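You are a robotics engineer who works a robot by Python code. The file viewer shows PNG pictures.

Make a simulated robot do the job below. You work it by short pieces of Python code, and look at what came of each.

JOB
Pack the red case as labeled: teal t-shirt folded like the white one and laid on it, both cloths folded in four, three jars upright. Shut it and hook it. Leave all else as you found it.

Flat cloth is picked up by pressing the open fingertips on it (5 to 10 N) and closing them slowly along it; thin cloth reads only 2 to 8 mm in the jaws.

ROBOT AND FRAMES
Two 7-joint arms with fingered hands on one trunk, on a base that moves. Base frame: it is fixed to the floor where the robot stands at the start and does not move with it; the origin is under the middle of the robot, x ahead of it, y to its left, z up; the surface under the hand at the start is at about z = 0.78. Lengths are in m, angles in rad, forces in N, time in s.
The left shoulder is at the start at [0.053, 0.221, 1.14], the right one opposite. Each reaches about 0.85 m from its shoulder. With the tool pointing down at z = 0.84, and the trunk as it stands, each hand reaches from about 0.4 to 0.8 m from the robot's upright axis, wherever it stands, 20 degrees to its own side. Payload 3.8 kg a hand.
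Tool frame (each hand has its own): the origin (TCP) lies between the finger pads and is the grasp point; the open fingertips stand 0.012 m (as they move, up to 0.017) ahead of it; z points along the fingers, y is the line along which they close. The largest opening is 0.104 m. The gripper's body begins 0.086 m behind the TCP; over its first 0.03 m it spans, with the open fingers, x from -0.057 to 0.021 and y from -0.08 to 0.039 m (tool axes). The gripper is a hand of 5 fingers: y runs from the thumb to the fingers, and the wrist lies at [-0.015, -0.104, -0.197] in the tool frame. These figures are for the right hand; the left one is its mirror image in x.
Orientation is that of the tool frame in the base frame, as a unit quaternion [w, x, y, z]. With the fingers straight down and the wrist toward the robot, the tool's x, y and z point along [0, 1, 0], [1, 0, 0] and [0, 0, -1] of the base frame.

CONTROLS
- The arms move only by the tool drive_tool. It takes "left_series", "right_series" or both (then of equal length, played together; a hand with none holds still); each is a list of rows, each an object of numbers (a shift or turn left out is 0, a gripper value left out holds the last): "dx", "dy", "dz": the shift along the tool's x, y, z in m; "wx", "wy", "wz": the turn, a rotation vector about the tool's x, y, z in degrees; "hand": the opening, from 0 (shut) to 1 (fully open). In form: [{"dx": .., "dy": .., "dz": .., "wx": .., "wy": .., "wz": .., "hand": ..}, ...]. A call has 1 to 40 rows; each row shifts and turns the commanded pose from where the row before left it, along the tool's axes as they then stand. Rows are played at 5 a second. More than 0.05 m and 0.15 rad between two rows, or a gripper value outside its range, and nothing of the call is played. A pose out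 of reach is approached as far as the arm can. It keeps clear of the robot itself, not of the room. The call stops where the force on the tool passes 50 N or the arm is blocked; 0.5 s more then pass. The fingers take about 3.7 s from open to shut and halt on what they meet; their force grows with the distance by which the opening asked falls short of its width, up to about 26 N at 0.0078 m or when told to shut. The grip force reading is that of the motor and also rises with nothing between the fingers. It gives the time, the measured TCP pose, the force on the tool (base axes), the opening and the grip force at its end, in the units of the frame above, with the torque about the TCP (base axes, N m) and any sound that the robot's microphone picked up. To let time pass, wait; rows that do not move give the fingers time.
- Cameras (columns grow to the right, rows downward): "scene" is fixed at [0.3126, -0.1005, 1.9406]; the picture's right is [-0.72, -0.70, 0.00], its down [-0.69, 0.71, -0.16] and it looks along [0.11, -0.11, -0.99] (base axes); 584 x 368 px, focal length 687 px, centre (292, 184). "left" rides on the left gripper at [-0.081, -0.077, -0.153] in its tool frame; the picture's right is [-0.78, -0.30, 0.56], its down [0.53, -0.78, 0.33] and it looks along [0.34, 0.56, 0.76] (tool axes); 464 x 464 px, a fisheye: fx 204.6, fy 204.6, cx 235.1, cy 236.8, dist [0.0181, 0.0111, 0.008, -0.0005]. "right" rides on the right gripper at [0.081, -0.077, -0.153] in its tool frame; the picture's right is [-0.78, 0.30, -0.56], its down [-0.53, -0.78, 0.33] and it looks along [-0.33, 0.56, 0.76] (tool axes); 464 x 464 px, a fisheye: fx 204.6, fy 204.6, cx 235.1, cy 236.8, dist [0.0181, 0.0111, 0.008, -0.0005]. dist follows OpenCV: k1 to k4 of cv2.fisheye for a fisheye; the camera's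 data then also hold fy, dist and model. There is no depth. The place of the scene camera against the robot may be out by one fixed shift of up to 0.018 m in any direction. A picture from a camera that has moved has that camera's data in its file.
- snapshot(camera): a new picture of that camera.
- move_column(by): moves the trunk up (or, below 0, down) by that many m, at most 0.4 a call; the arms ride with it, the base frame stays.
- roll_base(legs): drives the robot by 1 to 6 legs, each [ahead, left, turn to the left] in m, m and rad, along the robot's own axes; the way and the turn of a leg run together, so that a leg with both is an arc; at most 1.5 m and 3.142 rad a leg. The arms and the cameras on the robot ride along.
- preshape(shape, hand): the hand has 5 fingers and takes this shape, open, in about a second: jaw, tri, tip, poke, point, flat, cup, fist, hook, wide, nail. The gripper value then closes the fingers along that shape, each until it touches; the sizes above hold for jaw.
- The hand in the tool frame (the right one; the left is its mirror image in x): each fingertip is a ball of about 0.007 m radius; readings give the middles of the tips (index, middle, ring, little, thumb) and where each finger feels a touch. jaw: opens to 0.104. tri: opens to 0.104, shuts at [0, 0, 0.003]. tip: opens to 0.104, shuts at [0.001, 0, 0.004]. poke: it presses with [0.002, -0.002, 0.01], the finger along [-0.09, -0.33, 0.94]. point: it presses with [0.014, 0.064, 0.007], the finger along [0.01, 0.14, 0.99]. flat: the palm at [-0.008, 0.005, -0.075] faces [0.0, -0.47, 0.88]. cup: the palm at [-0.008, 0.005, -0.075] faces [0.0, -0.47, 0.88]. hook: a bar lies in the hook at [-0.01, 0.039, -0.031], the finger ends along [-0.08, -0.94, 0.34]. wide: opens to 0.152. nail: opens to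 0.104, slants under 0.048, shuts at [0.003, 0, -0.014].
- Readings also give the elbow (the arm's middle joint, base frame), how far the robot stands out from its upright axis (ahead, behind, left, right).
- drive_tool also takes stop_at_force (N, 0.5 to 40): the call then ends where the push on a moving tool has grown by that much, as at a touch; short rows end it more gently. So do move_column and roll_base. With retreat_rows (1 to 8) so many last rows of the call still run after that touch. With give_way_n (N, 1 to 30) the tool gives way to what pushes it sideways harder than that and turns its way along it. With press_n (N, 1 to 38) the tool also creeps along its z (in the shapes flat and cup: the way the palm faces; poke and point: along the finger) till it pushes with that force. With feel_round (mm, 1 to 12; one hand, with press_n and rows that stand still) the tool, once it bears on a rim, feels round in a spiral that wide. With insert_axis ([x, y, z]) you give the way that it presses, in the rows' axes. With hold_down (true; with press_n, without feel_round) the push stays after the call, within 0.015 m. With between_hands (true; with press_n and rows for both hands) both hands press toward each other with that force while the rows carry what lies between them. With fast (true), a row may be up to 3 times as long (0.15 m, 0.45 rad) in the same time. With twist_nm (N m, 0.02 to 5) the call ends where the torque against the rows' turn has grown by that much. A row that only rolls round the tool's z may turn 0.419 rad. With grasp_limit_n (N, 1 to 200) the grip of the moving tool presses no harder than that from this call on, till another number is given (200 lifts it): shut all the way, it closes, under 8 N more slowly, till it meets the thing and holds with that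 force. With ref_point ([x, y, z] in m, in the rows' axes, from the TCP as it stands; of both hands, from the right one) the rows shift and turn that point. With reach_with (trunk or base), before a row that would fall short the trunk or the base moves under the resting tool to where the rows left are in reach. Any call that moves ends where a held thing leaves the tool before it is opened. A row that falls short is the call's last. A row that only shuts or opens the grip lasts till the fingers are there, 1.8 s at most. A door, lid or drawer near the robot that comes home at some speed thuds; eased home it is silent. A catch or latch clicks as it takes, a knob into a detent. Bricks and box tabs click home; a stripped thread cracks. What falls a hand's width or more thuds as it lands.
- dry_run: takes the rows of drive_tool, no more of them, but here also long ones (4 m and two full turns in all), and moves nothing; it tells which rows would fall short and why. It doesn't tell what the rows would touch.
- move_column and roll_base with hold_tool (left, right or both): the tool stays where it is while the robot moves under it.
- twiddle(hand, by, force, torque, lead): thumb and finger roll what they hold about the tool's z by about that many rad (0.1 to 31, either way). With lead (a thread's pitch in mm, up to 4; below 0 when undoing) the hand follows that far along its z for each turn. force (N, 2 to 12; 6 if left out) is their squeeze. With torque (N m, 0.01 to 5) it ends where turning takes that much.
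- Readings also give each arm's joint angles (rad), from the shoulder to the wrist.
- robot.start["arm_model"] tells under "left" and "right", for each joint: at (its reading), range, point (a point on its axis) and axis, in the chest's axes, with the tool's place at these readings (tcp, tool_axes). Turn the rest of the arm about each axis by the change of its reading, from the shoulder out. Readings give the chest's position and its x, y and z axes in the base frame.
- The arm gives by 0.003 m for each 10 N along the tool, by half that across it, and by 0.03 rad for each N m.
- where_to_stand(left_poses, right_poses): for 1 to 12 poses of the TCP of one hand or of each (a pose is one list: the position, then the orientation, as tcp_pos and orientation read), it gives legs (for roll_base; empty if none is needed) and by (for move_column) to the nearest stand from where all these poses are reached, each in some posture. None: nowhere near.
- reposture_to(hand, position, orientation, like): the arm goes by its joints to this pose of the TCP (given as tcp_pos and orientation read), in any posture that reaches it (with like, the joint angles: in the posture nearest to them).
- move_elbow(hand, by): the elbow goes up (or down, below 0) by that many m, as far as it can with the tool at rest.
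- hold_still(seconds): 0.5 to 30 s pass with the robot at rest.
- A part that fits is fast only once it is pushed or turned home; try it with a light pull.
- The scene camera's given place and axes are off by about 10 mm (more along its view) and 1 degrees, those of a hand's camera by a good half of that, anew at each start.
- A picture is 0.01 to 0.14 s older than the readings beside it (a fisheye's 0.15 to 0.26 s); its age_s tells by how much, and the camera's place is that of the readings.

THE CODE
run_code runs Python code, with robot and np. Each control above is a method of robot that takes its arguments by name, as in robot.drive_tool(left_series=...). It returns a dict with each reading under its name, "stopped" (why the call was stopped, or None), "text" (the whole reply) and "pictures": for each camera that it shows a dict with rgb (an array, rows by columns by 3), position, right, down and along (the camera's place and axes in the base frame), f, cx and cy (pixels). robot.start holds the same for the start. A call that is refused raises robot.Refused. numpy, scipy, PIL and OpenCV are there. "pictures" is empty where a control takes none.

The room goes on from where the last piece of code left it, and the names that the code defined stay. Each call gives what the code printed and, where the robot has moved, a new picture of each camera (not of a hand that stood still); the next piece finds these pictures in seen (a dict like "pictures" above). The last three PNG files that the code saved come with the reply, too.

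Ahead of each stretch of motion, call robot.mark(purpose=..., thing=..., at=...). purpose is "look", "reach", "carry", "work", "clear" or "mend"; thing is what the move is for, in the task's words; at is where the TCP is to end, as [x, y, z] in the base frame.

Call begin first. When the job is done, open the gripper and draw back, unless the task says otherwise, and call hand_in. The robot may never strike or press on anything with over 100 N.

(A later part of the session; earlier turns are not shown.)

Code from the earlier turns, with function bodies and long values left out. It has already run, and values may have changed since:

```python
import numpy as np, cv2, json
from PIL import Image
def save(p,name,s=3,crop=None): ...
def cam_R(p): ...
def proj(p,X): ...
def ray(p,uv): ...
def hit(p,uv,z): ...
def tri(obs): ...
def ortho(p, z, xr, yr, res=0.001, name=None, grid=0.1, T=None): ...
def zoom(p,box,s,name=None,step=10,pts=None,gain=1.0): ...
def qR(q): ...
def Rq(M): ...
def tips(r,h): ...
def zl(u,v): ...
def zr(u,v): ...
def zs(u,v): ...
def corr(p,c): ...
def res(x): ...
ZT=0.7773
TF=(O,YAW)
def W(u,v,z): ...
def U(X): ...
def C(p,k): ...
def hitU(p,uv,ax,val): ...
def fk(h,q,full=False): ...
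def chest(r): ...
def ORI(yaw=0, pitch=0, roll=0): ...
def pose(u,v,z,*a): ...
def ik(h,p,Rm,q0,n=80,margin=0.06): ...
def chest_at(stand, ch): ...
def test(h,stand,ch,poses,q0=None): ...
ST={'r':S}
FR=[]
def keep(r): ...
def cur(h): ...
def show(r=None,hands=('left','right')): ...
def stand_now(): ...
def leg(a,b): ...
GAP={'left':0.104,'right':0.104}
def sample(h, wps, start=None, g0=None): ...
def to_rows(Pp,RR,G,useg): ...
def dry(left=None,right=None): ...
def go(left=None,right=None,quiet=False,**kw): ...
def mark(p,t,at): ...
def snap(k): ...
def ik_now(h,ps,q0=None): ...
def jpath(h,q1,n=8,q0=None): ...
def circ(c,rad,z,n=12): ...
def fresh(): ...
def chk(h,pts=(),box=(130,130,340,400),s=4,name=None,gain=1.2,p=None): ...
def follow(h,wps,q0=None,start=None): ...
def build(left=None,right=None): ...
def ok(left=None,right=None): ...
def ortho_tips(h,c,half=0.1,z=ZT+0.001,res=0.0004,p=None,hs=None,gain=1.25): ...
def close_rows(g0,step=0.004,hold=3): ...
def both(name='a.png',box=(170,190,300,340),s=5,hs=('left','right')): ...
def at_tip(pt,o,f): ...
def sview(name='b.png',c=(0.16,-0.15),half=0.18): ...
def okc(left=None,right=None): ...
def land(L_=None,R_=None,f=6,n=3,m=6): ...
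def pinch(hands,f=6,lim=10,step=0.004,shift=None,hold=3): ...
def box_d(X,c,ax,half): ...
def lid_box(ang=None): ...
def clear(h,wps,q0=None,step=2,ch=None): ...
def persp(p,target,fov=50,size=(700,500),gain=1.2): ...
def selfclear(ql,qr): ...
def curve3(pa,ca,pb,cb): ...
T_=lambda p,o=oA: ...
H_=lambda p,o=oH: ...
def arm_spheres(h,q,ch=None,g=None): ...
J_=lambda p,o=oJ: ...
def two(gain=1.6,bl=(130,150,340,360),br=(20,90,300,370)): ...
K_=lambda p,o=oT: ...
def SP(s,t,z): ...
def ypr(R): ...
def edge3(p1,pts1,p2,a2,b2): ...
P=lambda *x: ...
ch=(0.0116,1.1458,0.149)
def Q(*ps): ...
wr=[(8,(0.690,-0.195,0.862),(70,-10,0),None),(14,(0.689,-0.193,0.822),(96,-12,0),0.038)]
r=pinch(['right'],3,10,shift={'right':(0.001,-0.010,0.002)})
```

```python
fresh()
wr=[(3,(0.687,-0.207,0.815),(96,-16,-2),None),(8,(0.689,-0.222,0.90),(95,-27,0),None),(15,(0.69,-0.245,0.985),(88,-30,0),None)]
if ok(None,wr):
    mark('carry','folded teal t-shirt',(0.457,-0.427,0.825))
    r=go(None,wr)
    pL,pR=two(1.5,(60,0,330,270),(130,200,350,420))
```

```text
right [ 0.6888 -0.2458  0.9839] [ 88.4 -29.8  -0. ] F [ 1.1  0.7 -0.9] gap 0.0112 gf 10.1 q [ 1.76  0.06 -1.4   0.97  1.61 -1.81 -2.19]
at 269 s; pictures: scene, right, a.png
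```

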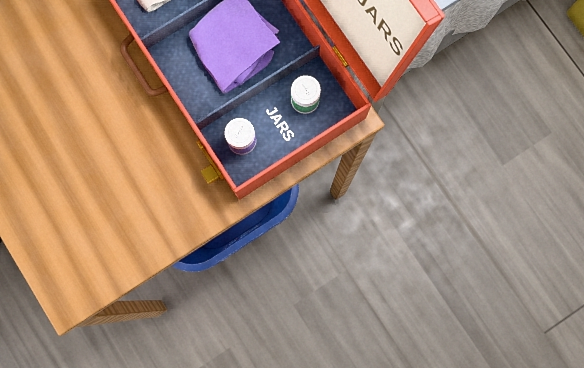

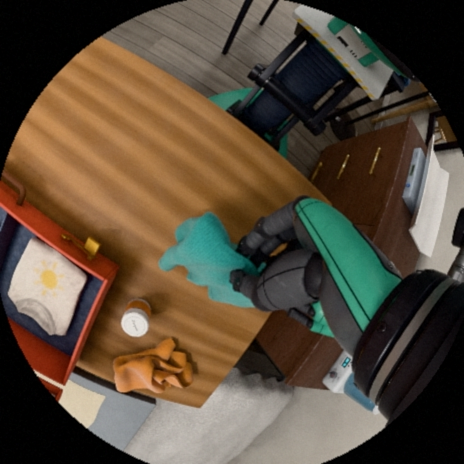

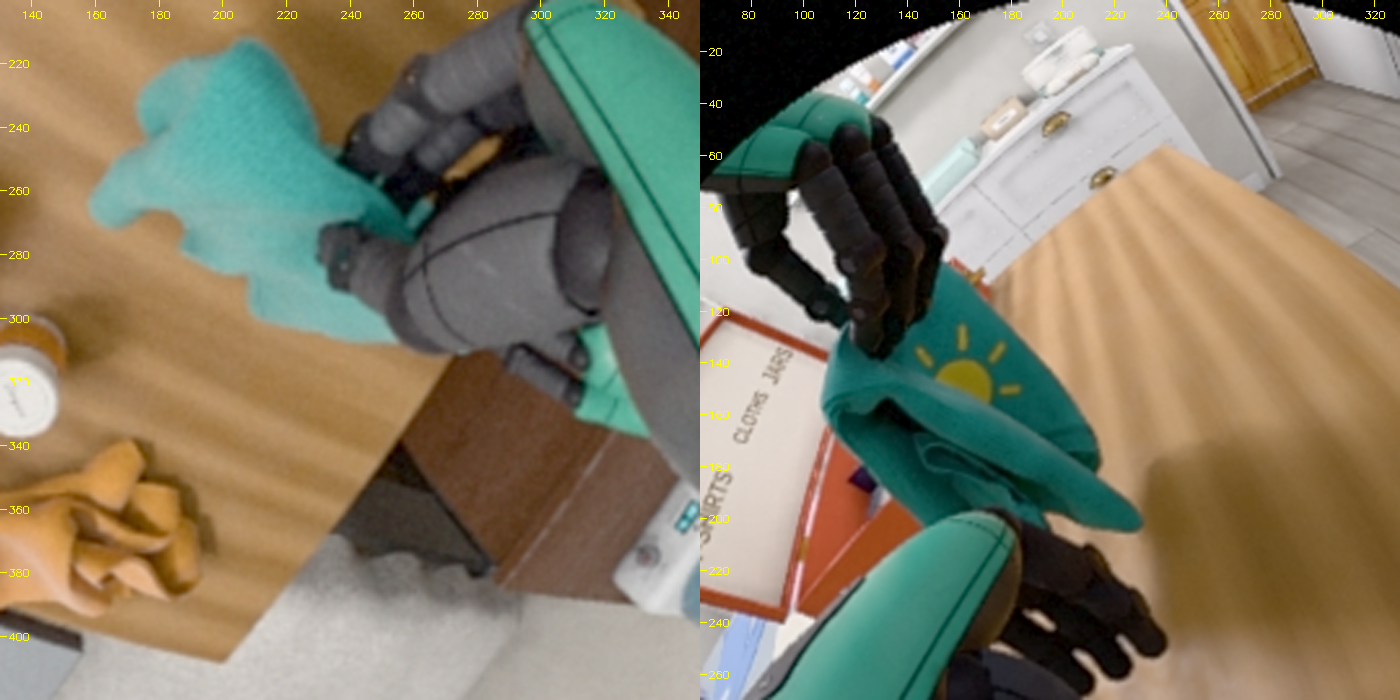

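```python
fresh()
lg=leg(stand_now(),(0.675,0.255,-90.3)); print(lg)
r=keep(robot.roll_base(legs=[lg])); print(r['stopped'],stand_now()); show(r,['left','right'])
print([l for l in r['text'].split('\n') if 'stands' in l or 'chest' in l or 'sound' in l])
wr=[(12,(0.63,-0.345,1.045),(15,-10,0),None),(24,(0.50,-0.44,1.06),(-60,15,0),None),(33,(0.457,-0.545,1.035),(-90,25,0),None)]
wl=[(8,None,None,None),(24,(0.84,-0.37,0.90),(220,0,0),None)]
ol=follow('left',wl); orr=follow('right',wr)
print(min(selfclear(ol[min(i,len(ol)-1)][0],orr[i][0]) for i in range(len(orr))),ol[-1])
clear('right',wr,step=4)
print(ok(wl,wr))
```

```text
[0.07259531110783583, -0.0034684833698428665, 0.00429218745381803]
stopped in leg 1: the robot was blocked (the scanner: something stands in the base's way); the commanded pose is now the measured one (np.float64(0.6764994849237381), np.float64(0.2761539007472408), np.float64(-90.14485376939119))
STOPPED: stopped in leg 1: the robot was blocked (the scanner: something stands in the base's way); the commanded pose is now the measured one
left [ 0.8638 -0.2685  0.8705] [-174.6   -0.3    0.2] F [ 0.6  0.9 -0.4] gap 0.0386 gf 0.0 q [ 1.37  0.9  -1.27  1.44  1.9  -1.21 -1.06]
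right [ 0.6884 -0.2998  0.9835] [ 88.1 -29.9  -0.1] F [ 0.6  1.  -0.2] gap 0.0112 gf 9.5 q [ 1.76  0.06 -1.4   0.97  1.61 -1.8  -2.18]
['stands out: [0.62, 0.35, 0.5, 0.34]', 'chest position: [1.2621, 0.3063, 1.1453]', 'chest axes: [[-0.2146, -0.9652, -0.1492], [0.9762, -0.217, -0.0001], [-0.0323, -0.1457, 0.9888]]', "stopped in leg 1: the robot was blocked (the scanner: something stands in the base's way); the commanded pose is now the measured one"]
(np.float64(0.08), 'finger', 'finger') (array([ 1.4992,  0.7128, -1.3383,  1.245 ,  1.639 , -0.9989, -0.4302]), np.float64(4.140965081222121e-08))
0 [ 1.76  0.06 -1.4   0.97  1.61 -1.8  -2.18] err 0.000 lid 0.345 finger case 0.162 finger
4 [ 1.77  0.03 -1.36  0.84  1.65 -1.82 -2.04] err 0.000 lid 0.337 finger case 0.166 finger
8 [ 1.82 -0.01 -1.29  0.56  1.73 -1.81 -1.72] err 0.000 lid 0.302 wrist case 0.175 finger
12 [ 1.86 -0.04 -1.24  0.29  1.77 -1.75 -1.41] err 0.000 lid 0.267 finger case 0.180 finger
16 [ 1.74  0.36 -1.18  0.87  1.76 -1.44 -0.88] err 0.000 lid 0.232 finger case 0.180 finger
20 [ 1.68  0.59 -1.18  1.12  1.65 -1.15 -0.46] err 0.000 lid 0.202 finger case 0.184 finger
24 [ 1.67  0.68 -1.22  1.19  1.46 -0.94 -0.06] err 0.000 lid 0.174 finger case 0.185 finger
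28 [ 1.68  0.61 -1.31  1.09  1.13 -0.79  0.33] err 0.000 lid 0.134 finger case 0.174 finger
32 [ 1.68  0.46 -1.35  0.85  0.91 -0.71  0.57] err 0.000 lid 0.097 finger case 0.160 finger
True
at 274 s; pictures: scene, right, left
```

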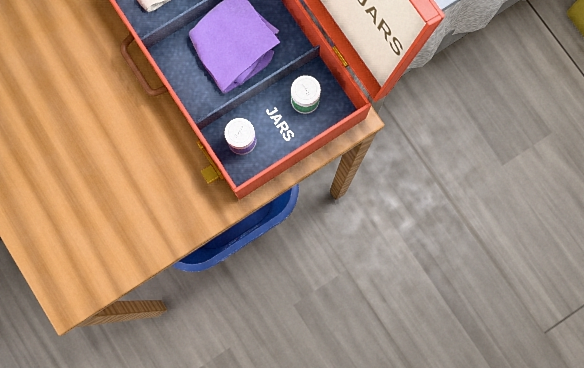

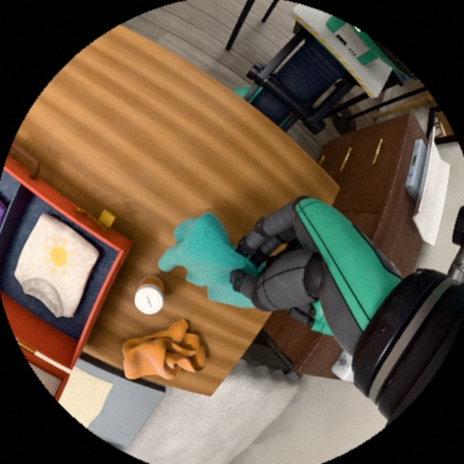

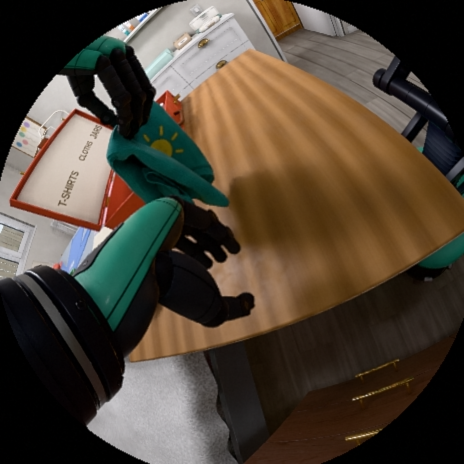

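```python
fresh()
pR=snap('right'); pL=snap('left')
Image.fromarray(ortho(pR,0.797,(0.30,0.92),(-0.68,-0.30),0.0006,None,0.05,TF)).save('a.png')
Image.fromarray(zoom(pL,(80,90,260,240),5,None,10,None,1.5)).save('b.png')
q=follow('right',wr)[-1][0]
for ps in[(0.457,-0.57,0.965,-90,30,0),(0.457,-0.5,0.89,-90,15,0),(0.457,-0.427,0.825,-90,-5,0)]:
    q,e=ik_now('right',ps,q); print(ps,q.round(2),round(e,4))
```

```text
(0.457, -0.57, 0.965, -90, 30, 0) [ 1.56  0.35 -1.37  0.65  0.76 -0.46  0.67] 0.0003
(0.457, -0.5, 0.89, -90, 15, 0) [ 1.48  0.52 -1.38  0.95  0.84 -0.71  0.67] 0.0
(0.457, -0.427, 0.825, -90, -5, 0) [ 1.44  0.54 -1.39  0.99  1.08 -0.97  0.54] 0.0
at 274 s; pictures: a.png, b.png
```

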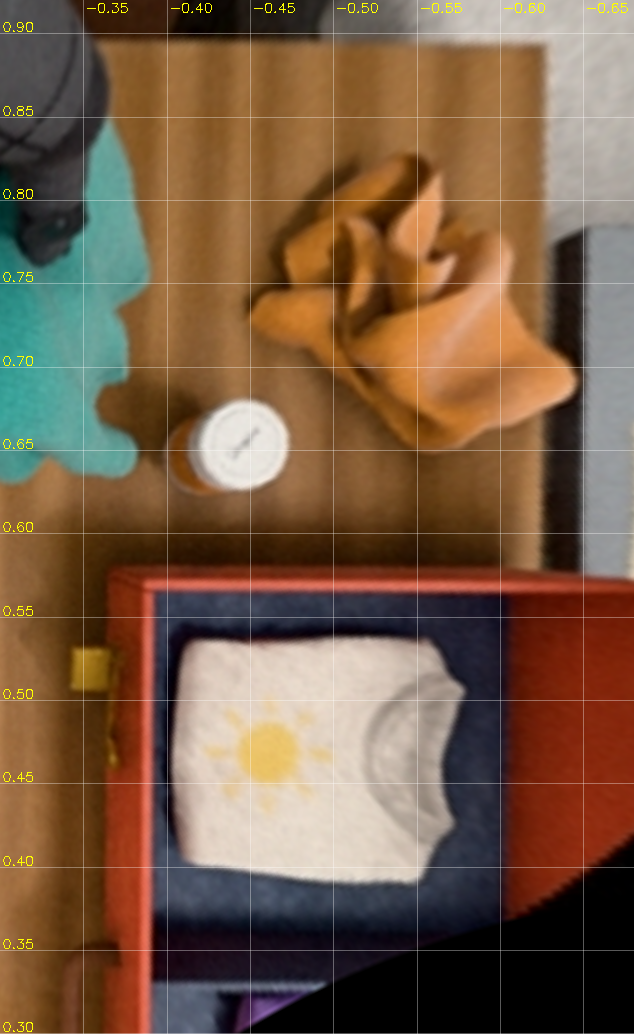

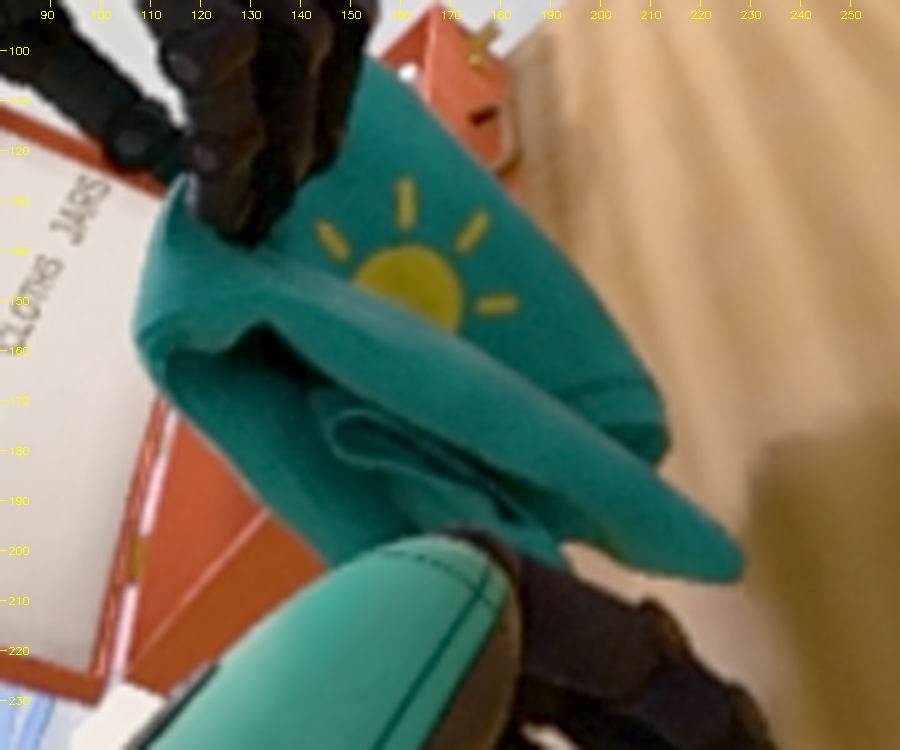

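```python
wr=[(12,(0.635,-0.325,1.035),(15,-10,0),None),(24,(0.51,-0.42,1.06),(-60,12,0),None),(33,(0.464,-0.515,1.04),(-90,22,0),None)]
wl=[(8,None,None,None),(26,(0.83,-0.37,0.90),(218,0,0),None)]
if ok(wl,wr):
    mark('carry','folded teal t-shirt',(0.464,-0.427,0.825))
    r=go(wl,wr)
    pR=snap('right'); pL=snap('left')
    a,ca=persp(pL,(0.464,-0.52,0.92),45,(700,700),1.4); b,cb=persp(pR,(0.464,-0.52,0.85),75,(700,700),1.4)
    Image.fromarray(np.hstack([a,b])).save('a.png')
```

```text
left [ 0.8298 -0.3703  0.9   ] [-142.   -0.    0.] F [ 0.4  0.6 -0.6] gap 0.0386 gf 0.0 q [ 1.5   0.69 -1.33  1.23  1.65 -1.01 -0.46]
right [ 0.4632 -0.5145  1.0401] [-90.1  22.    0.4] F [0.4 0.7 0. ] gap 0.0104 gf 9.8 q [ 1.65  0.54 -1.29  1.03  0.86 -0.84  0.63]
at 281 s; pictures: scene, right, left, a.png
```

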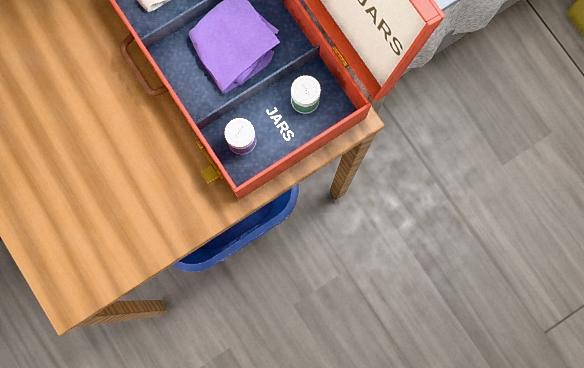

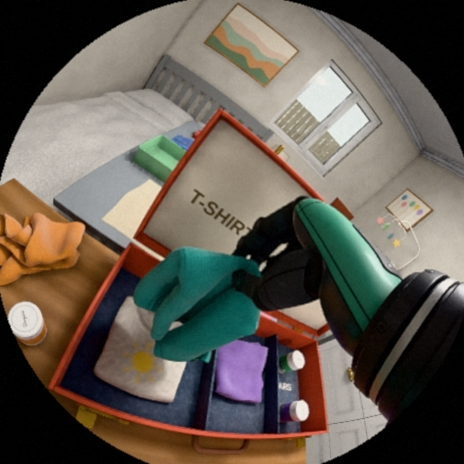

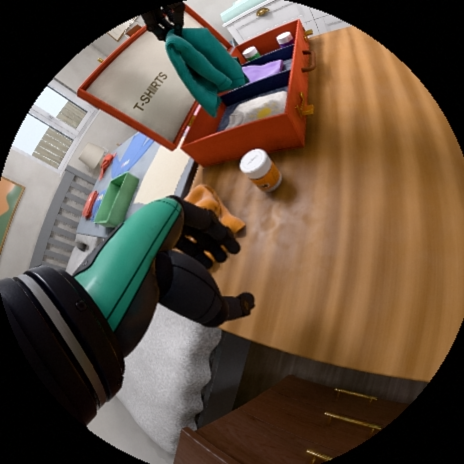

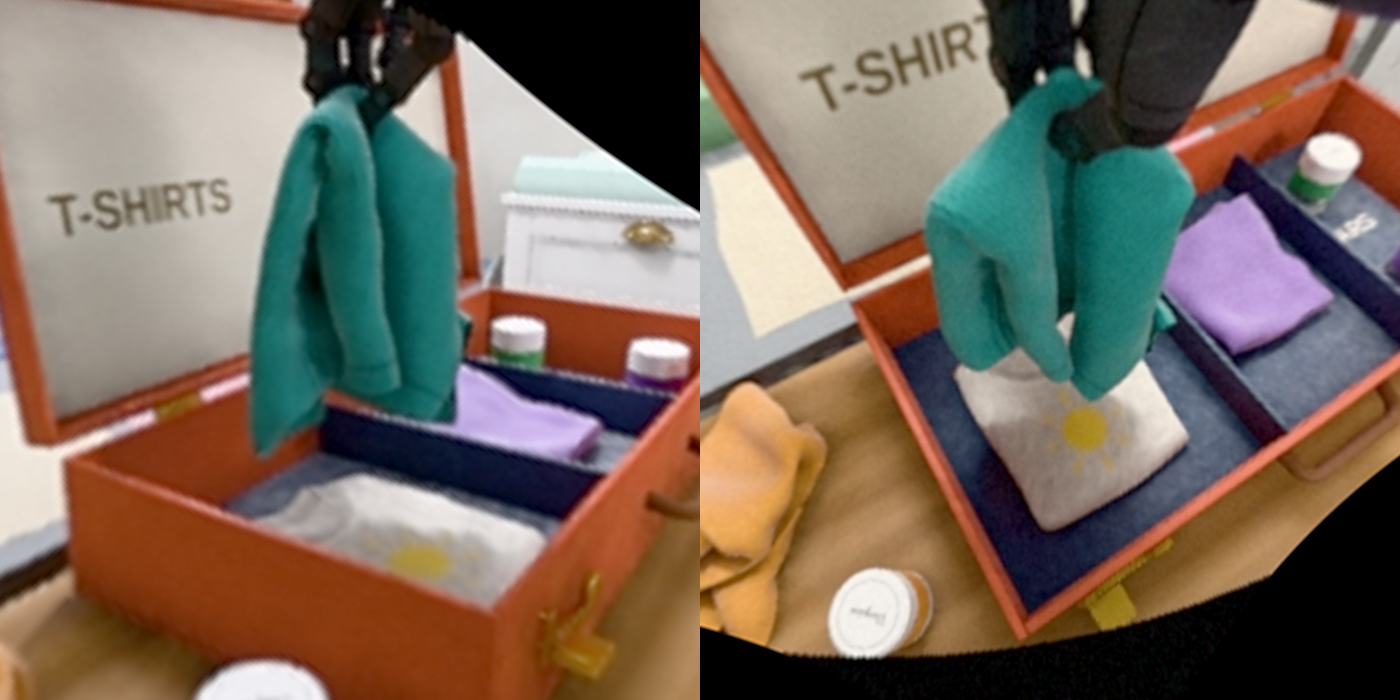

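```python
fresh()
a,ca=persp(pL,(0.464,-0.52,0.95),32,(800,900),1.5); b,cb=persp(pR,(0.47,-0.515,0.96),55,(800,900),1.7)
def grid(im,st=50):
    im=im.copy()
    for x in range(0,im.shape[1],st): cv2.line(im,(x,0),(x,8),(255,255,0),1); cv2.putText(im,str(x),(x-10,20),0,.35,(255,255,0),1)
    for y in range(0,im.shape[0],st): cv2.line(im,(0,y),(8,y),(255,255,0),1); cv2.putText(im,str(y),(10,y+4),0,.35,(255,255,0),1)
    return im
Image.fromarray(np.hstack([grid(a),grid(b)])).save('a.png')
print(U(pL['position']),U(pR['position']))
```

```text
[ 0.8425 -0.2606  1.0502] [ 0.5453 -0.388   1.1516]
at 281 s; pictures: a.png
```

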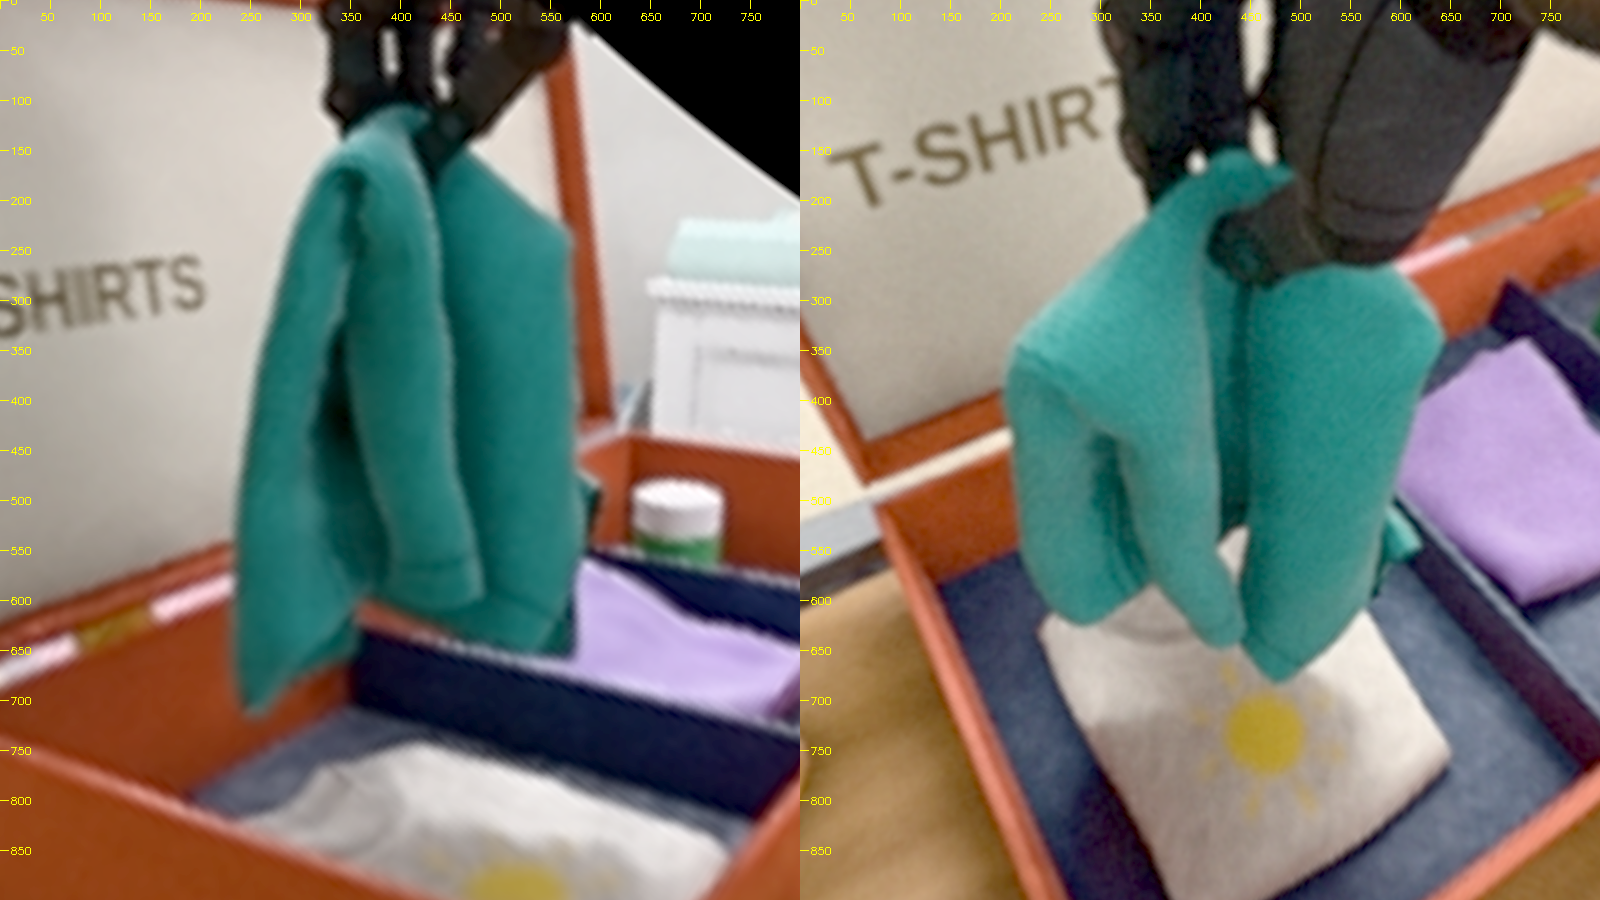

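```python
for nm,p1,p2 in [('fold corner near',(340,165),(215,355)),('fold corner far',(568,235),(640,335)),('hem corner near',(478,598),(432,645)),('hem near outer',(390,598),(400,630)),('hem far fwd',(530,648),(475,680)),('collar near',(252,712),(285,622)),('bit far',(598,490),(615,548)),('apex',(400,105),(440,150))]:
    X,e=tri([(ca,p1),(cb,p2)]); print(nm,U(X).round(3),e)
```

```text
fold corner near [ 0.523 -0.499  1.044] [[3.3, 2.3], [-4.6, -3.6]]
fold corner far [ 0.426 -0.477  1.021] [[4.5, 0.9], [-5.5, -3.1]]
hem corner near [ 0.484 -0.474  0.911] [[6.9, 1.5], [-5.6, -3.8]]
hem near outer [ 0.493 -0.492  0.909] [[30.5, 7.0], [-24.7, -15.2]]
hem far fwd [ 0.474 -0.461  0.895] [[5.8, 1.0], [-4.6, -3.1]]
collar near [ 0.521 -0.531  0.871] [[20.8, 7.2], [-14.9, -9.6]]
bit far [ 0.422 -0.464  0.935] [[7.6, 0.7], [-7.2, -4.1]]
apex [ 0.461 -0.518  1.061] [[9.6, 5.8], [-12.9, -10.9]]
at 281 s; pictures: none, as the robot has not moved
```

```python
for v,pt in[(-0.565,-15),(-0.565,-5),(-0.55,5),(-0.52,-15),(-0.50,-10)]:
    t=robot.dry_run(**build(None,[(12,(0.464,v,0.96),(-90,pt,0),None)]))['text']
    print(v,pt,'\n'.join(l for l in t.split('\n') if 'fingertips' not in l)); print()
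for v,pt in[(-0.565,-15),(-0.565,-5),(-0.55,5),(-0.52,-15)]:
    print(v,pt,robot.where_to_stand(right_poses=[Q(0.464,v,0.96,-90,pt,0)])['text'].replace('\n',' '))
print(sorted(set((round(r['chest position'][2],3),round(r['chest axes'][0][2],3)) for k,p,r in FR if 'chest position' in r)))
```

```text
-0.565 -15 right hand would fall short: row 6, 7, 8, 9, 10, 11 (row 6: the arm is stretched; short by 0.012 m and 0.087 rad; no clear posture reaches the last pose from here; it does with the base 0.2 m ahead and 0.0 to the left; with reach_with the robot looks for a place from which the rows are in reach)

-0.565 -5 right hand would fall short: row 6, 7, 8, 9, 10, 11 (row 6: the arm is stretched; short by 0.007 m and 0.035 rad; no clear posture reaches the last pose from here; it does with the base 0.1 m ahead and 0.0 to the left and the trunk moved by -0.15; with reach_with the robot looks for a place from which the rows are in reach)

-0.55 5 right hand would fall short: row 8, 9, 10, 11 (row 8: the arm is stretched; short by 0.006 m and 0.017 rad; the last pose is in reach with the trunk moved by -0.1 m; with reach_with the robot looks for a place from which the rows are in reach)

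-0.52 -15 right hand would fall short: row 7, 8, 9, 10, 11 (row 7: the arm is stretched; short by 0.009 m and 0.07 rad; no clear posture reaches the last pose from here; it does with the base 0.1 m ahead and 0.0 to the left and the trunk moved by -0.15; with reach_with the robot looks for a place from which the rows are in reach)

-0.5 -10 right hand would fall short: row 8, 9, 10, 11 (row 8: the arm is stretched; short by 0.006 m and 0.035 rad; no clear posture reaches the last pose from here; it does with the base 0.1 m ahead and 0.0 to the left; it does with the tool turned by [-0.506, 0.105, 0.0] rad about the base axes; with reach_with the robot looks for a place from which the rows are in reach)

-0.565 -15 legs: [[0.075, -0.225, 0.0], [0.0, 0.0, 1.047]] by: 0.0
-0.565 -5 legs: [[0.075, -0.225, 0.0], [0.0, 0.0, 1.047]] by: 0.0
-0.55 5 legs: [[0.0, -0.075, 0.0], [0.0, 0.0, 1.047]] by: 0.0
-0.52 -15 legs: [[0.075, -0.225, 0.0], [0.0, 0.0, 1.047]] by: 0.0
[(1.144, -0.151), (1.144, -0.15), (1.145, -0.15), (1.145, -0.149), (1.145, -0.148), (1.146, -0.149), (1.146, -0.148), (1.147, -0.148)]
at 282 s; pictures: scene
```

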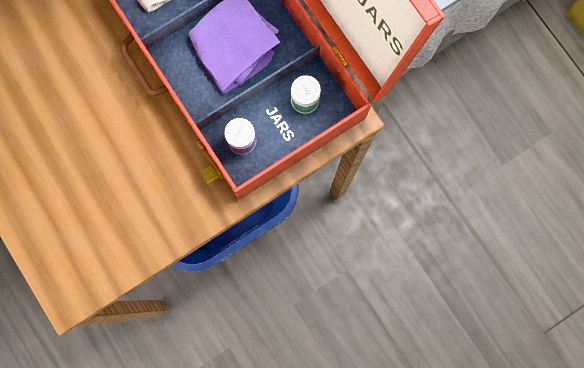

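```python
wr=[(9,(0.464,-0.445,1.04),(-90,-20,0),None)]
if ok(None,wr):
    mark('mend','folded teal t-shirt: open the curled hem half',wr[-1][1])
    r=go(None,wr)
    pR=snap('right'); pL=snap('left')
    a,ca=persp(pL,(0.464,-0.445,0.95),32,(800,900),1.5); b,cb=persp(pR,(0.47,-0.445,0.97),60,(800,900),1.7)
    Image.fromarray(np.hstack([grid(a),grid(b)])).save('a.png')
```

```text
right hand would fall short: row 7, 8 (row 7: the arm is stretched; short by 0.008 m and 0.087 rad; no clear posture reaches the last pose from here; it does with the base 0.1 m ahead and 0.0 to the left; it does with the tool turned by [-0.436, -0.262, -0.122] rad about the base axes; with reach_with the robot looks for a place from which the rows are in reach)
at 282 s; pictures: scene
```

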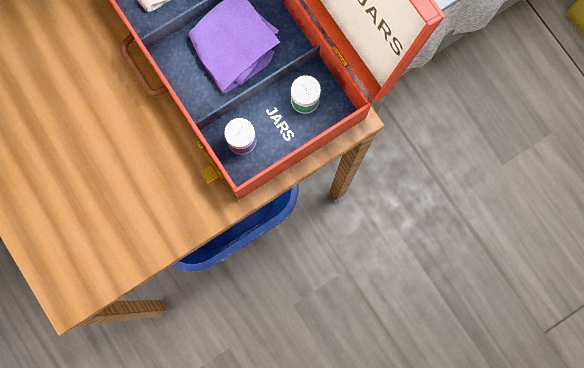

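```python
cands=[(i,k,r['clock']) for i,(k,p,r) in enumerate(FR) if k=='right' and 222<r['clock']<246]; print(cands)
k,p,r=FR[[c for c in cands if c[2]>222][0][0]]; p1=C(p,'right')
k,p,r=FR[[c for c in cands if c[2]>238][0][0]]; p2=C(p,'right')
ims=[]
for p in(p1,p2):
    ims.append(np.vstack([ortho(p,z,(0.2,1.2),(-0.25,0.85),0.002,None,0.1,TF) for z in(0.25,0.0)]))
im=np.hstack(ims); im=(255*(im/255.)**(1/1.5)).astype(np.uint8); Image.fromarray(im).save('a.png')
Image.fromarray(np.hstack([zoom(p1,(0,40,220,400),2.6,None,20,None,1.8),zoom(p2,(0,240,240,464),4,None,20,None,1.8)[:936] if False else cv2.resize(zoom(p2,(0,240,240,464),4,None,20,None,1.8),(1003,936))])).save('b.png')
```

```text
[(264, 'right', 222.9), (267, 'right', 222.9), (269, 'right', 225.8), (272, 'right', 225.8), (274, 'right', 229.7), (277, 'right', 229.7), (279, 'right', 237.2), (282, 'right', 237.2), (284, 'right', 239.1), (287, 'right', 239.1), (289, 'right', 244.8), (292, 'right', 244.8)]
at 282 s; pictures: a.png, b.png
```

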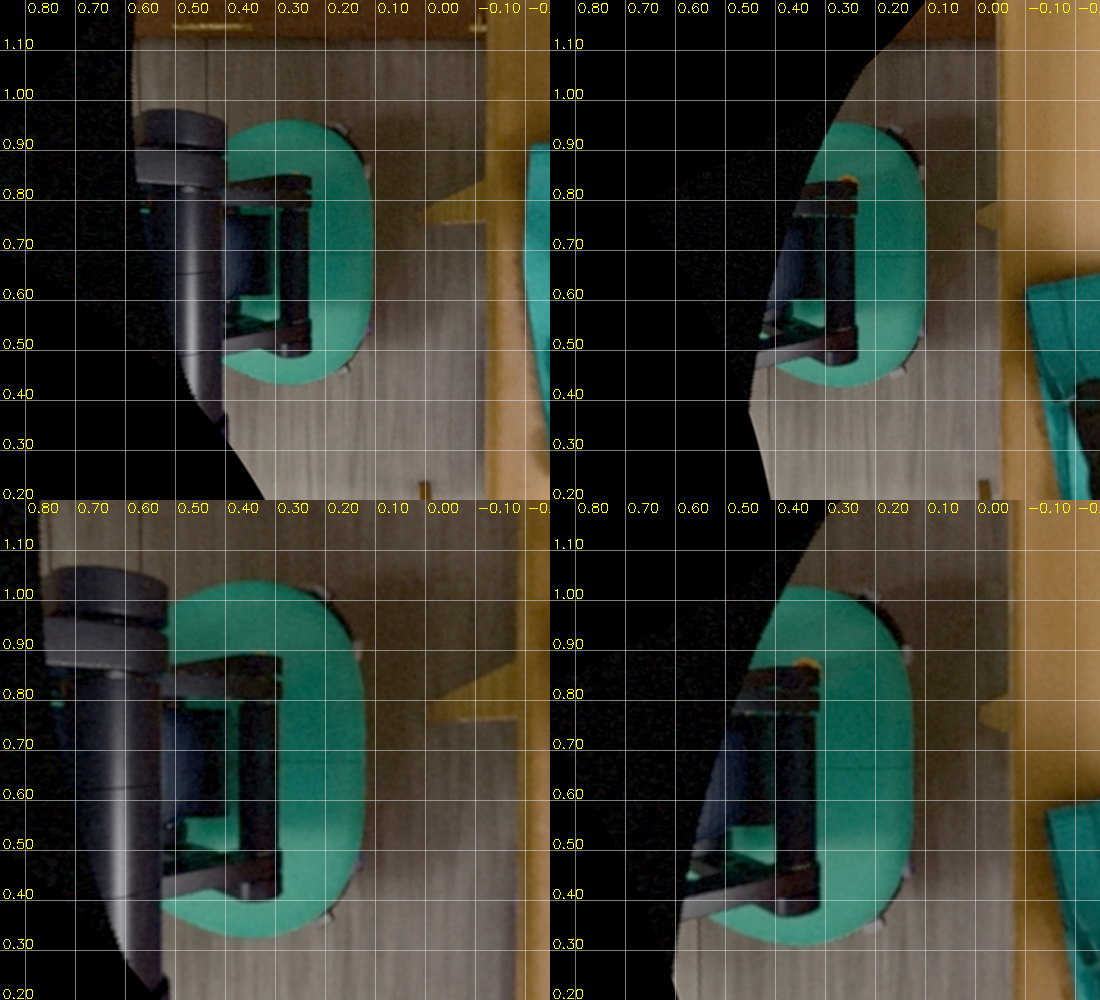

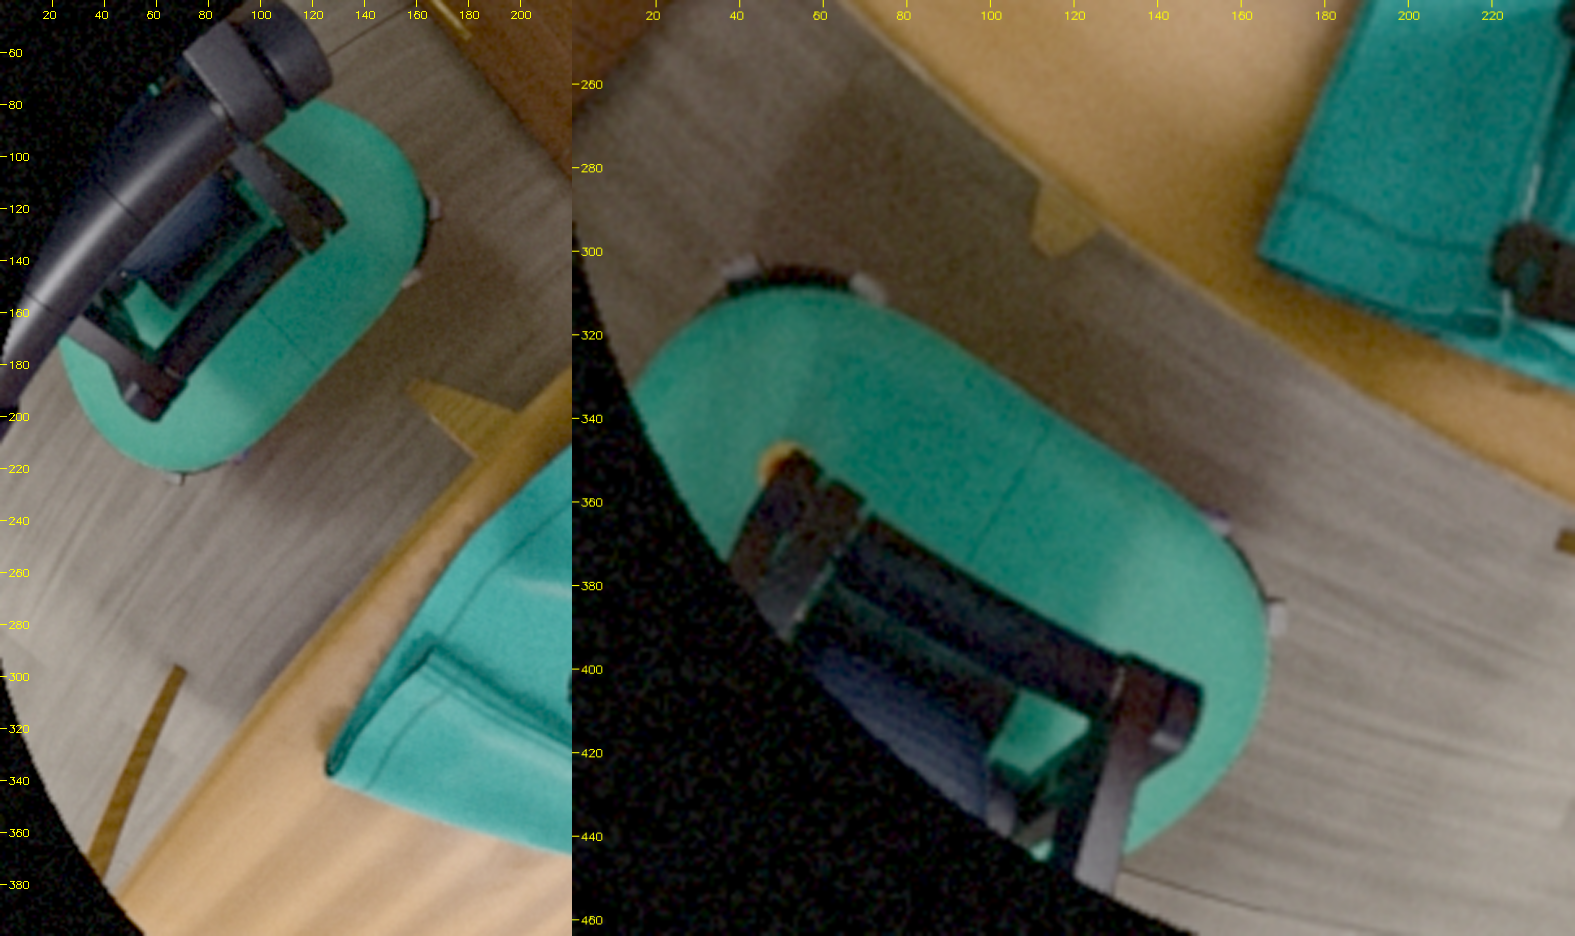

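```python
st=(0.60,0.243,-46)
qr=np.array(ST['r']['right_joint angles']); ql=np.array(ST['r']['left_joint angles'])
test('right',st,ch,[(0.464,-0.515,1.04,-90,22,0),(0.464,-0.53,1.04,-90,-20,0),(0.464,-0.565,0.96,-90,-15,0),(0.464,-0.5,0.89,-90,-10,0),(0.464,-0.427,0.825,-90,-5,0),(0.464,-0.44,0.93,-80,0,0)],qr)
test('left',st,ch,[(0.78,-0.25,0.90,222,0,0)],ql)
print(leg(stand_now(),st))
```

```text
r (0.464, -0.515, 1.04, -90, 22, 0) err 0.000 [ 1.5   1.89 -1.27  1.94  0.81 -0.99  1.08] elb [ 0.23 -0.1   1.16]
r (0.464, -0.53, 1.04, -90, -20, 0) err 0.000 [ 1.62  1.33 -1.02  1.06  1.19 -1.68  0.41] elb [ 0.34 -0.21  1.15]
r (0.464, -0.565, 0.96, -90, -15, 0) err 0.000 [ 1.45  1.34 -1.07  1.02  1.24 -1.39  0.43] elb [ 0.34 -0.21  1.13]
r (0.464, -0.5, 0.89, -90, -10, 0) err 0.000 [ 1.19  1.65 -1.18  1.54  1.29 -1.07  0.77] elb [ 0.27 -0.16  1.15]
r (0.464, -0.427, 0.825, -90, -5, 0) err 0.000 [ 1.05  1.83 -1.35  1.9   1.01 -0.82  1.2 ] elb [ 0.25 -0.12  1.17]
r (0.464, -0.44, 0.93, -80, 0, 0) err 0.000 [ 1.13  1.98 -1.19  1.96  1.24 -0.84  0.83] elb [ 0.23 -0.09  1.2 ]
l (0.78, -0.25, 0.9, 222, 0, 0) err 0.000 [ 1.51 -0.05 -1.41  1.12  1.62 -1.06 -0.54] elb [0.96 0.12 1.08]
[0.0022429772474093206, -0.08544384433034123, 0.7704730460873058]
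at 282 s; pictures: none, as the robot has not moved
```

```python
def pick(k,t): 
    c=[f for f in FR if f[0]==k and abs(f[2]['clock']-t)<0.6][-1]; return C(c[1],k)
pa=pick('right',259); pb=pick('left',239.1); pc=pick('right',222.9)
a,ca=persp(pa,(0.68,0.28,0.70),75,(700,800),1.8); b,cb=persp(pb,(0.68,0.28,0.70),75,(700,800),1.8)
Image.fromarray(np.hstack([grid(a),grid(b)])).save('a.png'); print(U(pa['position']),U(pb['position']))
```

```text
[ 0.6119 -0.2473  0.9851] [ 0.9338 -0.1301  1.0207]
at 282 s; pictures: a.png
```

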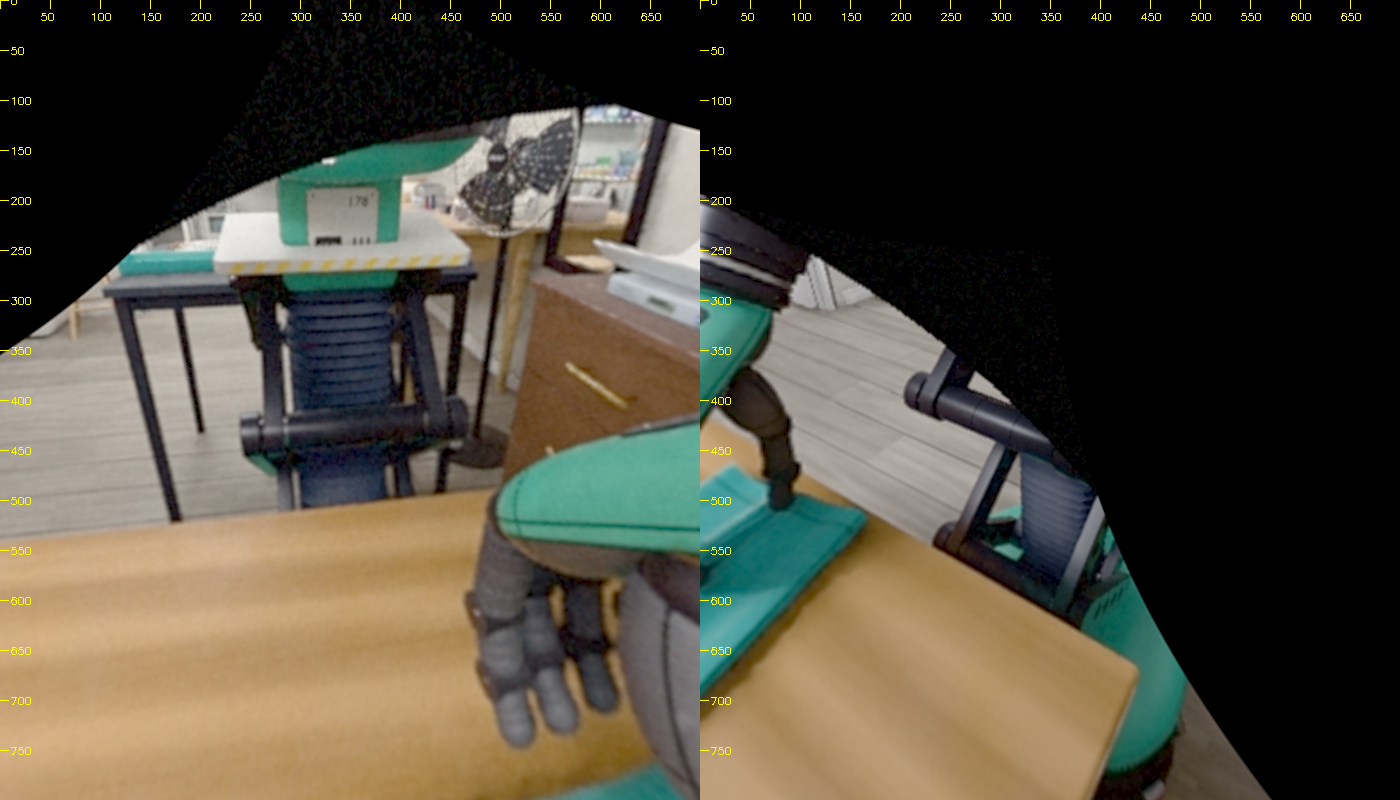

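```python
X,e=tri([(ca,(243,432)),(cb,(207,388))]); print(U(X),e); vb=U(X)[1]
print(hitU(ca,(467,417),1,vb))
for v0 in(0.14,0.17,0.2,0.23):
    print(v0,hitU(ca,(215,268),1,v0).round(3),hitU(ca,(470,262),1,v0).round(3))
print(robot.start['text'])
```

```text
[0.5526 0.1665 0.7338] [[-0.7, -2.1], [-0.1, 1.9]]
[0.7953 0.1665 0.7312]
0.14 [0.552 0.14  0.905] [0.767 0.14  0.904]
0.17 [0.547 0.17  0.898] [0.779 0.17  0.898]
0.2 [0.542 0.2   0.892] [0.79  0.2   0.891]
0.23 [0.538 0.23  0.886] [0.802 0.23  0.885]
clock: 0.0
left_tcp_pos: [0.492, 0.0237, 0.9684]
left_orientation: [-0.001, 0.708, 0.706, -0.004]
left_ft_force: [0.0, 0.0, 0.0]
left_moment: [0.0, 0.0, 0.0]
left_finger_gap: 0.1036
left_finger_force: 0.1
left_shape: jaw
left_fingertips: [[-0.0061, 0.059, 0.0035], [0.0117, 0.0592, 0.004], [0.028, 0.0601, 0.0005], [0.0434, 0.0571, -0.0189], [-0.0002, -0.0591, 0.0019]]
left_joint angles: [1.449, 0.539, -1.222, 2.014, 0.806, -1.703, 1.279]
left_elbow: [0.31, 0.347, 1.078]
right_tcp_pos: [0.4705, -0.3594, 1.0399]
right_orientation: [-0.002, 0.707, 0.707, 0.004]
right_ft_force: [0.0, 0.0, 0.0]
right_moment: [0.0, 0.0, 0.0]
right_finger_gap: 0.1036
right_finger_force: 0.0
right_shape: jaw
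right_fingertips: [[0.0062, 0.0577, 0.0038], [-0.0111, 0.0585, 0.0038], [-0.0274, 0.0586, 0.0003], [-0.0431, 0.0568, -0.019], [-0.0004, -0.0595, 0.0026]]
right_joint angles: [0.428, 1.791, -0.08, 2.096, 1.529, -1.068, 0.574]
right_elbow: [0.064, -0.5071, 1.2071]
trunk travel left (down, up): [-0.218, 0.238]
robot x, y, heading: [-0.0001, 0.0011, -0.001]
stands out: [0.57, 0.32, 0.41, 0.58]
chest position: [0.0134, -0.0002, 1.1455]
chest axes: [[0.9889, 0.0, -0.1489], [0.0, 1.0, 0.0001], [0.1489, -0.0001, 0.9889]]
at 282 s; pictures: none, as the robot has not moved
```

```python
st=(0.60,0.253,-58)
test('right',st,ch,[(0.464,-0.515,1.04,-90,22,0),(0.464,-0.52,1.04,-90,-18,0),(0.464,-0.565,0.96,-90,-12,0),(0.464,-0.5,0.89,-90,-10,0),(0.464,-0.427,0.825,-90,-5,0),(0.464,-0.44,0.93,-80,0,0)],qr)
test('left',st,ch,[(0.83,-0.37,0.90,218,0,0),(0.80,-0.31,0.90,220,0,0)],ql)
print(leg(stand_now(),st))
```

```text
r (0.464, -0.515, 1.04, -90, 22, 0) err 0.000 [ 1.53  1.48 -1.25  1.77  0.75 -1.06  1.02] elb [ 0.22 -0.11  1.14]
r (0.464, -0.52, 1.04, -90, -18, 0) err 0.000 [ 1.77  0.98 -1.21  0.88  1.19 -1.59  0.4 ] elb [ 0.35 -0.18  1.16]
r (0.464, -0.565, 0.96, -90, -12, 0) err 0.000 [ 1.63  0.93 -1.23  0.76  1.18 -1.31  0.37] elb [ 0.36 -0.19  1.13]
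r (0.464, -0.5, 0.89, -90, -10, 0) err 0.000 [ 1.4   1.23 -1.25  1.33  1.17 -1.18  0.7 ] elb [ 0.28 -0.15  1.11]
r (0.464, -0.427, 0.825, -90, -5, 0) err 0.000 [ 1.22  1.44 -1.34  1.74  0.97 -0.99  1.06] elb [ 0.23 -0.11  1.11]
r (0.464, -0.44, 0.93, -80, 0, 0) err 0.000 [ 1.34  1.54 -1.22  1.8   1.12 -1.04  0.76] elb [ 0.21 -0.09  1.14]
l (0.83, -0.37, 0.9, 218, 0, 0) err 0.026 [ 1.61 -0.34 -1.09  0.12  1.62 -1.17 -1.14] elb [0.85 0.04 1.12]
l (0.8, -0.31, 0.9, 220, 0, 0) err 0.077 [ 1.69 -0.34 -1.04  0.09  1.63 -1.24 -1.21] elb [0.85 0.04 1.15]
[0.0012886995247084118, -0.08097436435846264, 0.5610335358479863]
at 282 s; pictures: none, as the robot has not moved
```

```python
test('left',st,ch,[(0.82,-0.27,0.90,222,0,0)],ql)
mark('mend','folded teal t-shirt: stand from which it can be laid flat',(0.464,-0.515,1.04))
r=go([(6,(0.82,-0.27,0.90),(222,0,0),None)],None,quiet=True)
r=keep(robot.roll_base(legs=[leg(stand_now(),st)],hold_tool='both')); print(r['stopped'],stand_now()); show(r,['left','right'])
print([l for l in r['text'].split('\n') if 'stands' in l or 'chest' in l or 'sound' in l])
wr=[(9,(0.464,-0.52,1.04),(-90,-18,0),None)]
print(ok(None,wr))
```

```text
l (0.82, -0.27, 0.9, 222, 0, 0) err 0.000 [ 1.51  0.23 -1.37  1.18  1.64 -1.06 -0.54] elb [1.   0.11 1.09]
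None (np.float64(0.599239377226966), np.float64(0.25449805260676944), np.float64(-58.46028769865668))
left [ 0.8169 -0.2703  0.8999] [-138.6    0.1   -0.1] F [-0.1  0.8 -0.7] gap 0.0386 gf 0.0 q [ 1.51  0.24 -1.37  1.2   1.64 -1.06 -0.54]
right [ 0.4595 -0.5135  1.0403] [-90.3  22.    0.2] F [-0.   0.5 -0.6] gap 0.0104 gf 9.7 q [ 1.53  1.49 -1.24  1.78  0.75 -1.06  1.02]
['stands out: [0.62, 0.35, 0.34, 0.58]', 'chest position: [1.1891, 0.301, 1.1458]', 'chest axes: [[0.3273, -0.9332, -0.1485], [0.9437, 0.3309, 0.0005], [0.0487, -0.1403, 0.9889]]']
True
at 289 s; pictures: scene, right, left
```

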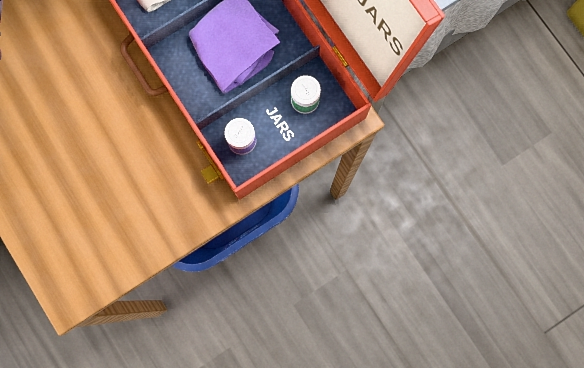

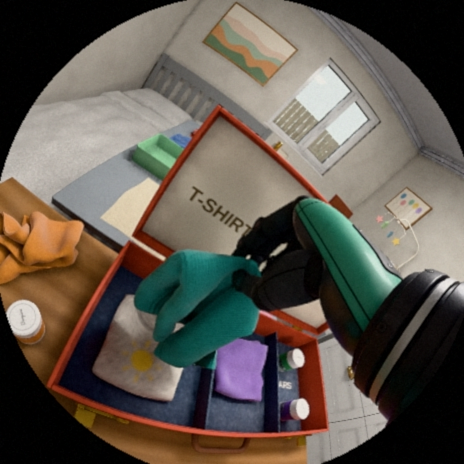

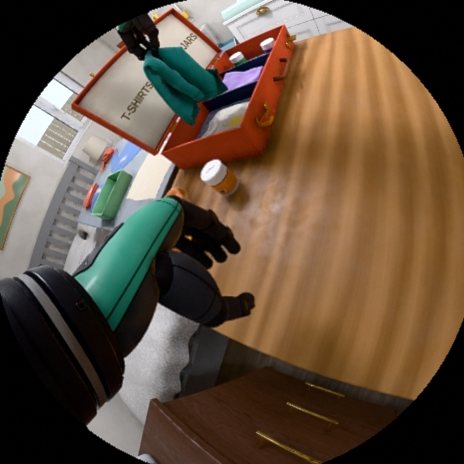

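```python
fresh()
clear('right',wr,step=3)
mark('mend','folded teal t-shirt: open the curled hem half',wr[-1][1])
r=go(None,wr)
pR=snap('right'); pL=snap('left')
a,ca=persp(pL,(0.464,-0.52,0.95),28,(800,900),1.5); b,cb=persp(pR,(0.47,-0.52,0.97),60,(800,900),1.7)
Image.fromarray(np.hstack([grid(a),grid(b)])).save('a.png')
```

```text
0 [ 1.53  1.49 -1.24  1.78  0.75 -1.06  1.03] err 0.000 lid 0.124 finger case 0.165 finger
3 [ 1.58  1.39 -1.21  1.62  0.95 -1.19  0.84] err 0.000 lid 0.112 finger case 0.166 finger
6 [ 1.69  1.14 -1.18  1.21  1.15 -1.47  0.56] err 0.000 lid 0.092 finger case 0.166 finger
9 [ 1.77  0.97 -1.19  0.88  1.18 -1.6   0.4 ] err 0.000 lid 0.082 finger case 0.165 finger
right [ 0.4646 -0.5192  1.0406] [-90.1 -17.8   0.1] F [0.6 0.5 0.1] gap 0.0104 gf 10.4 q [ 1.75  0.97 -1.16  0.9   1.17 -1.61  0.41]
at 292 s; pictures: scene, right, a.png
```

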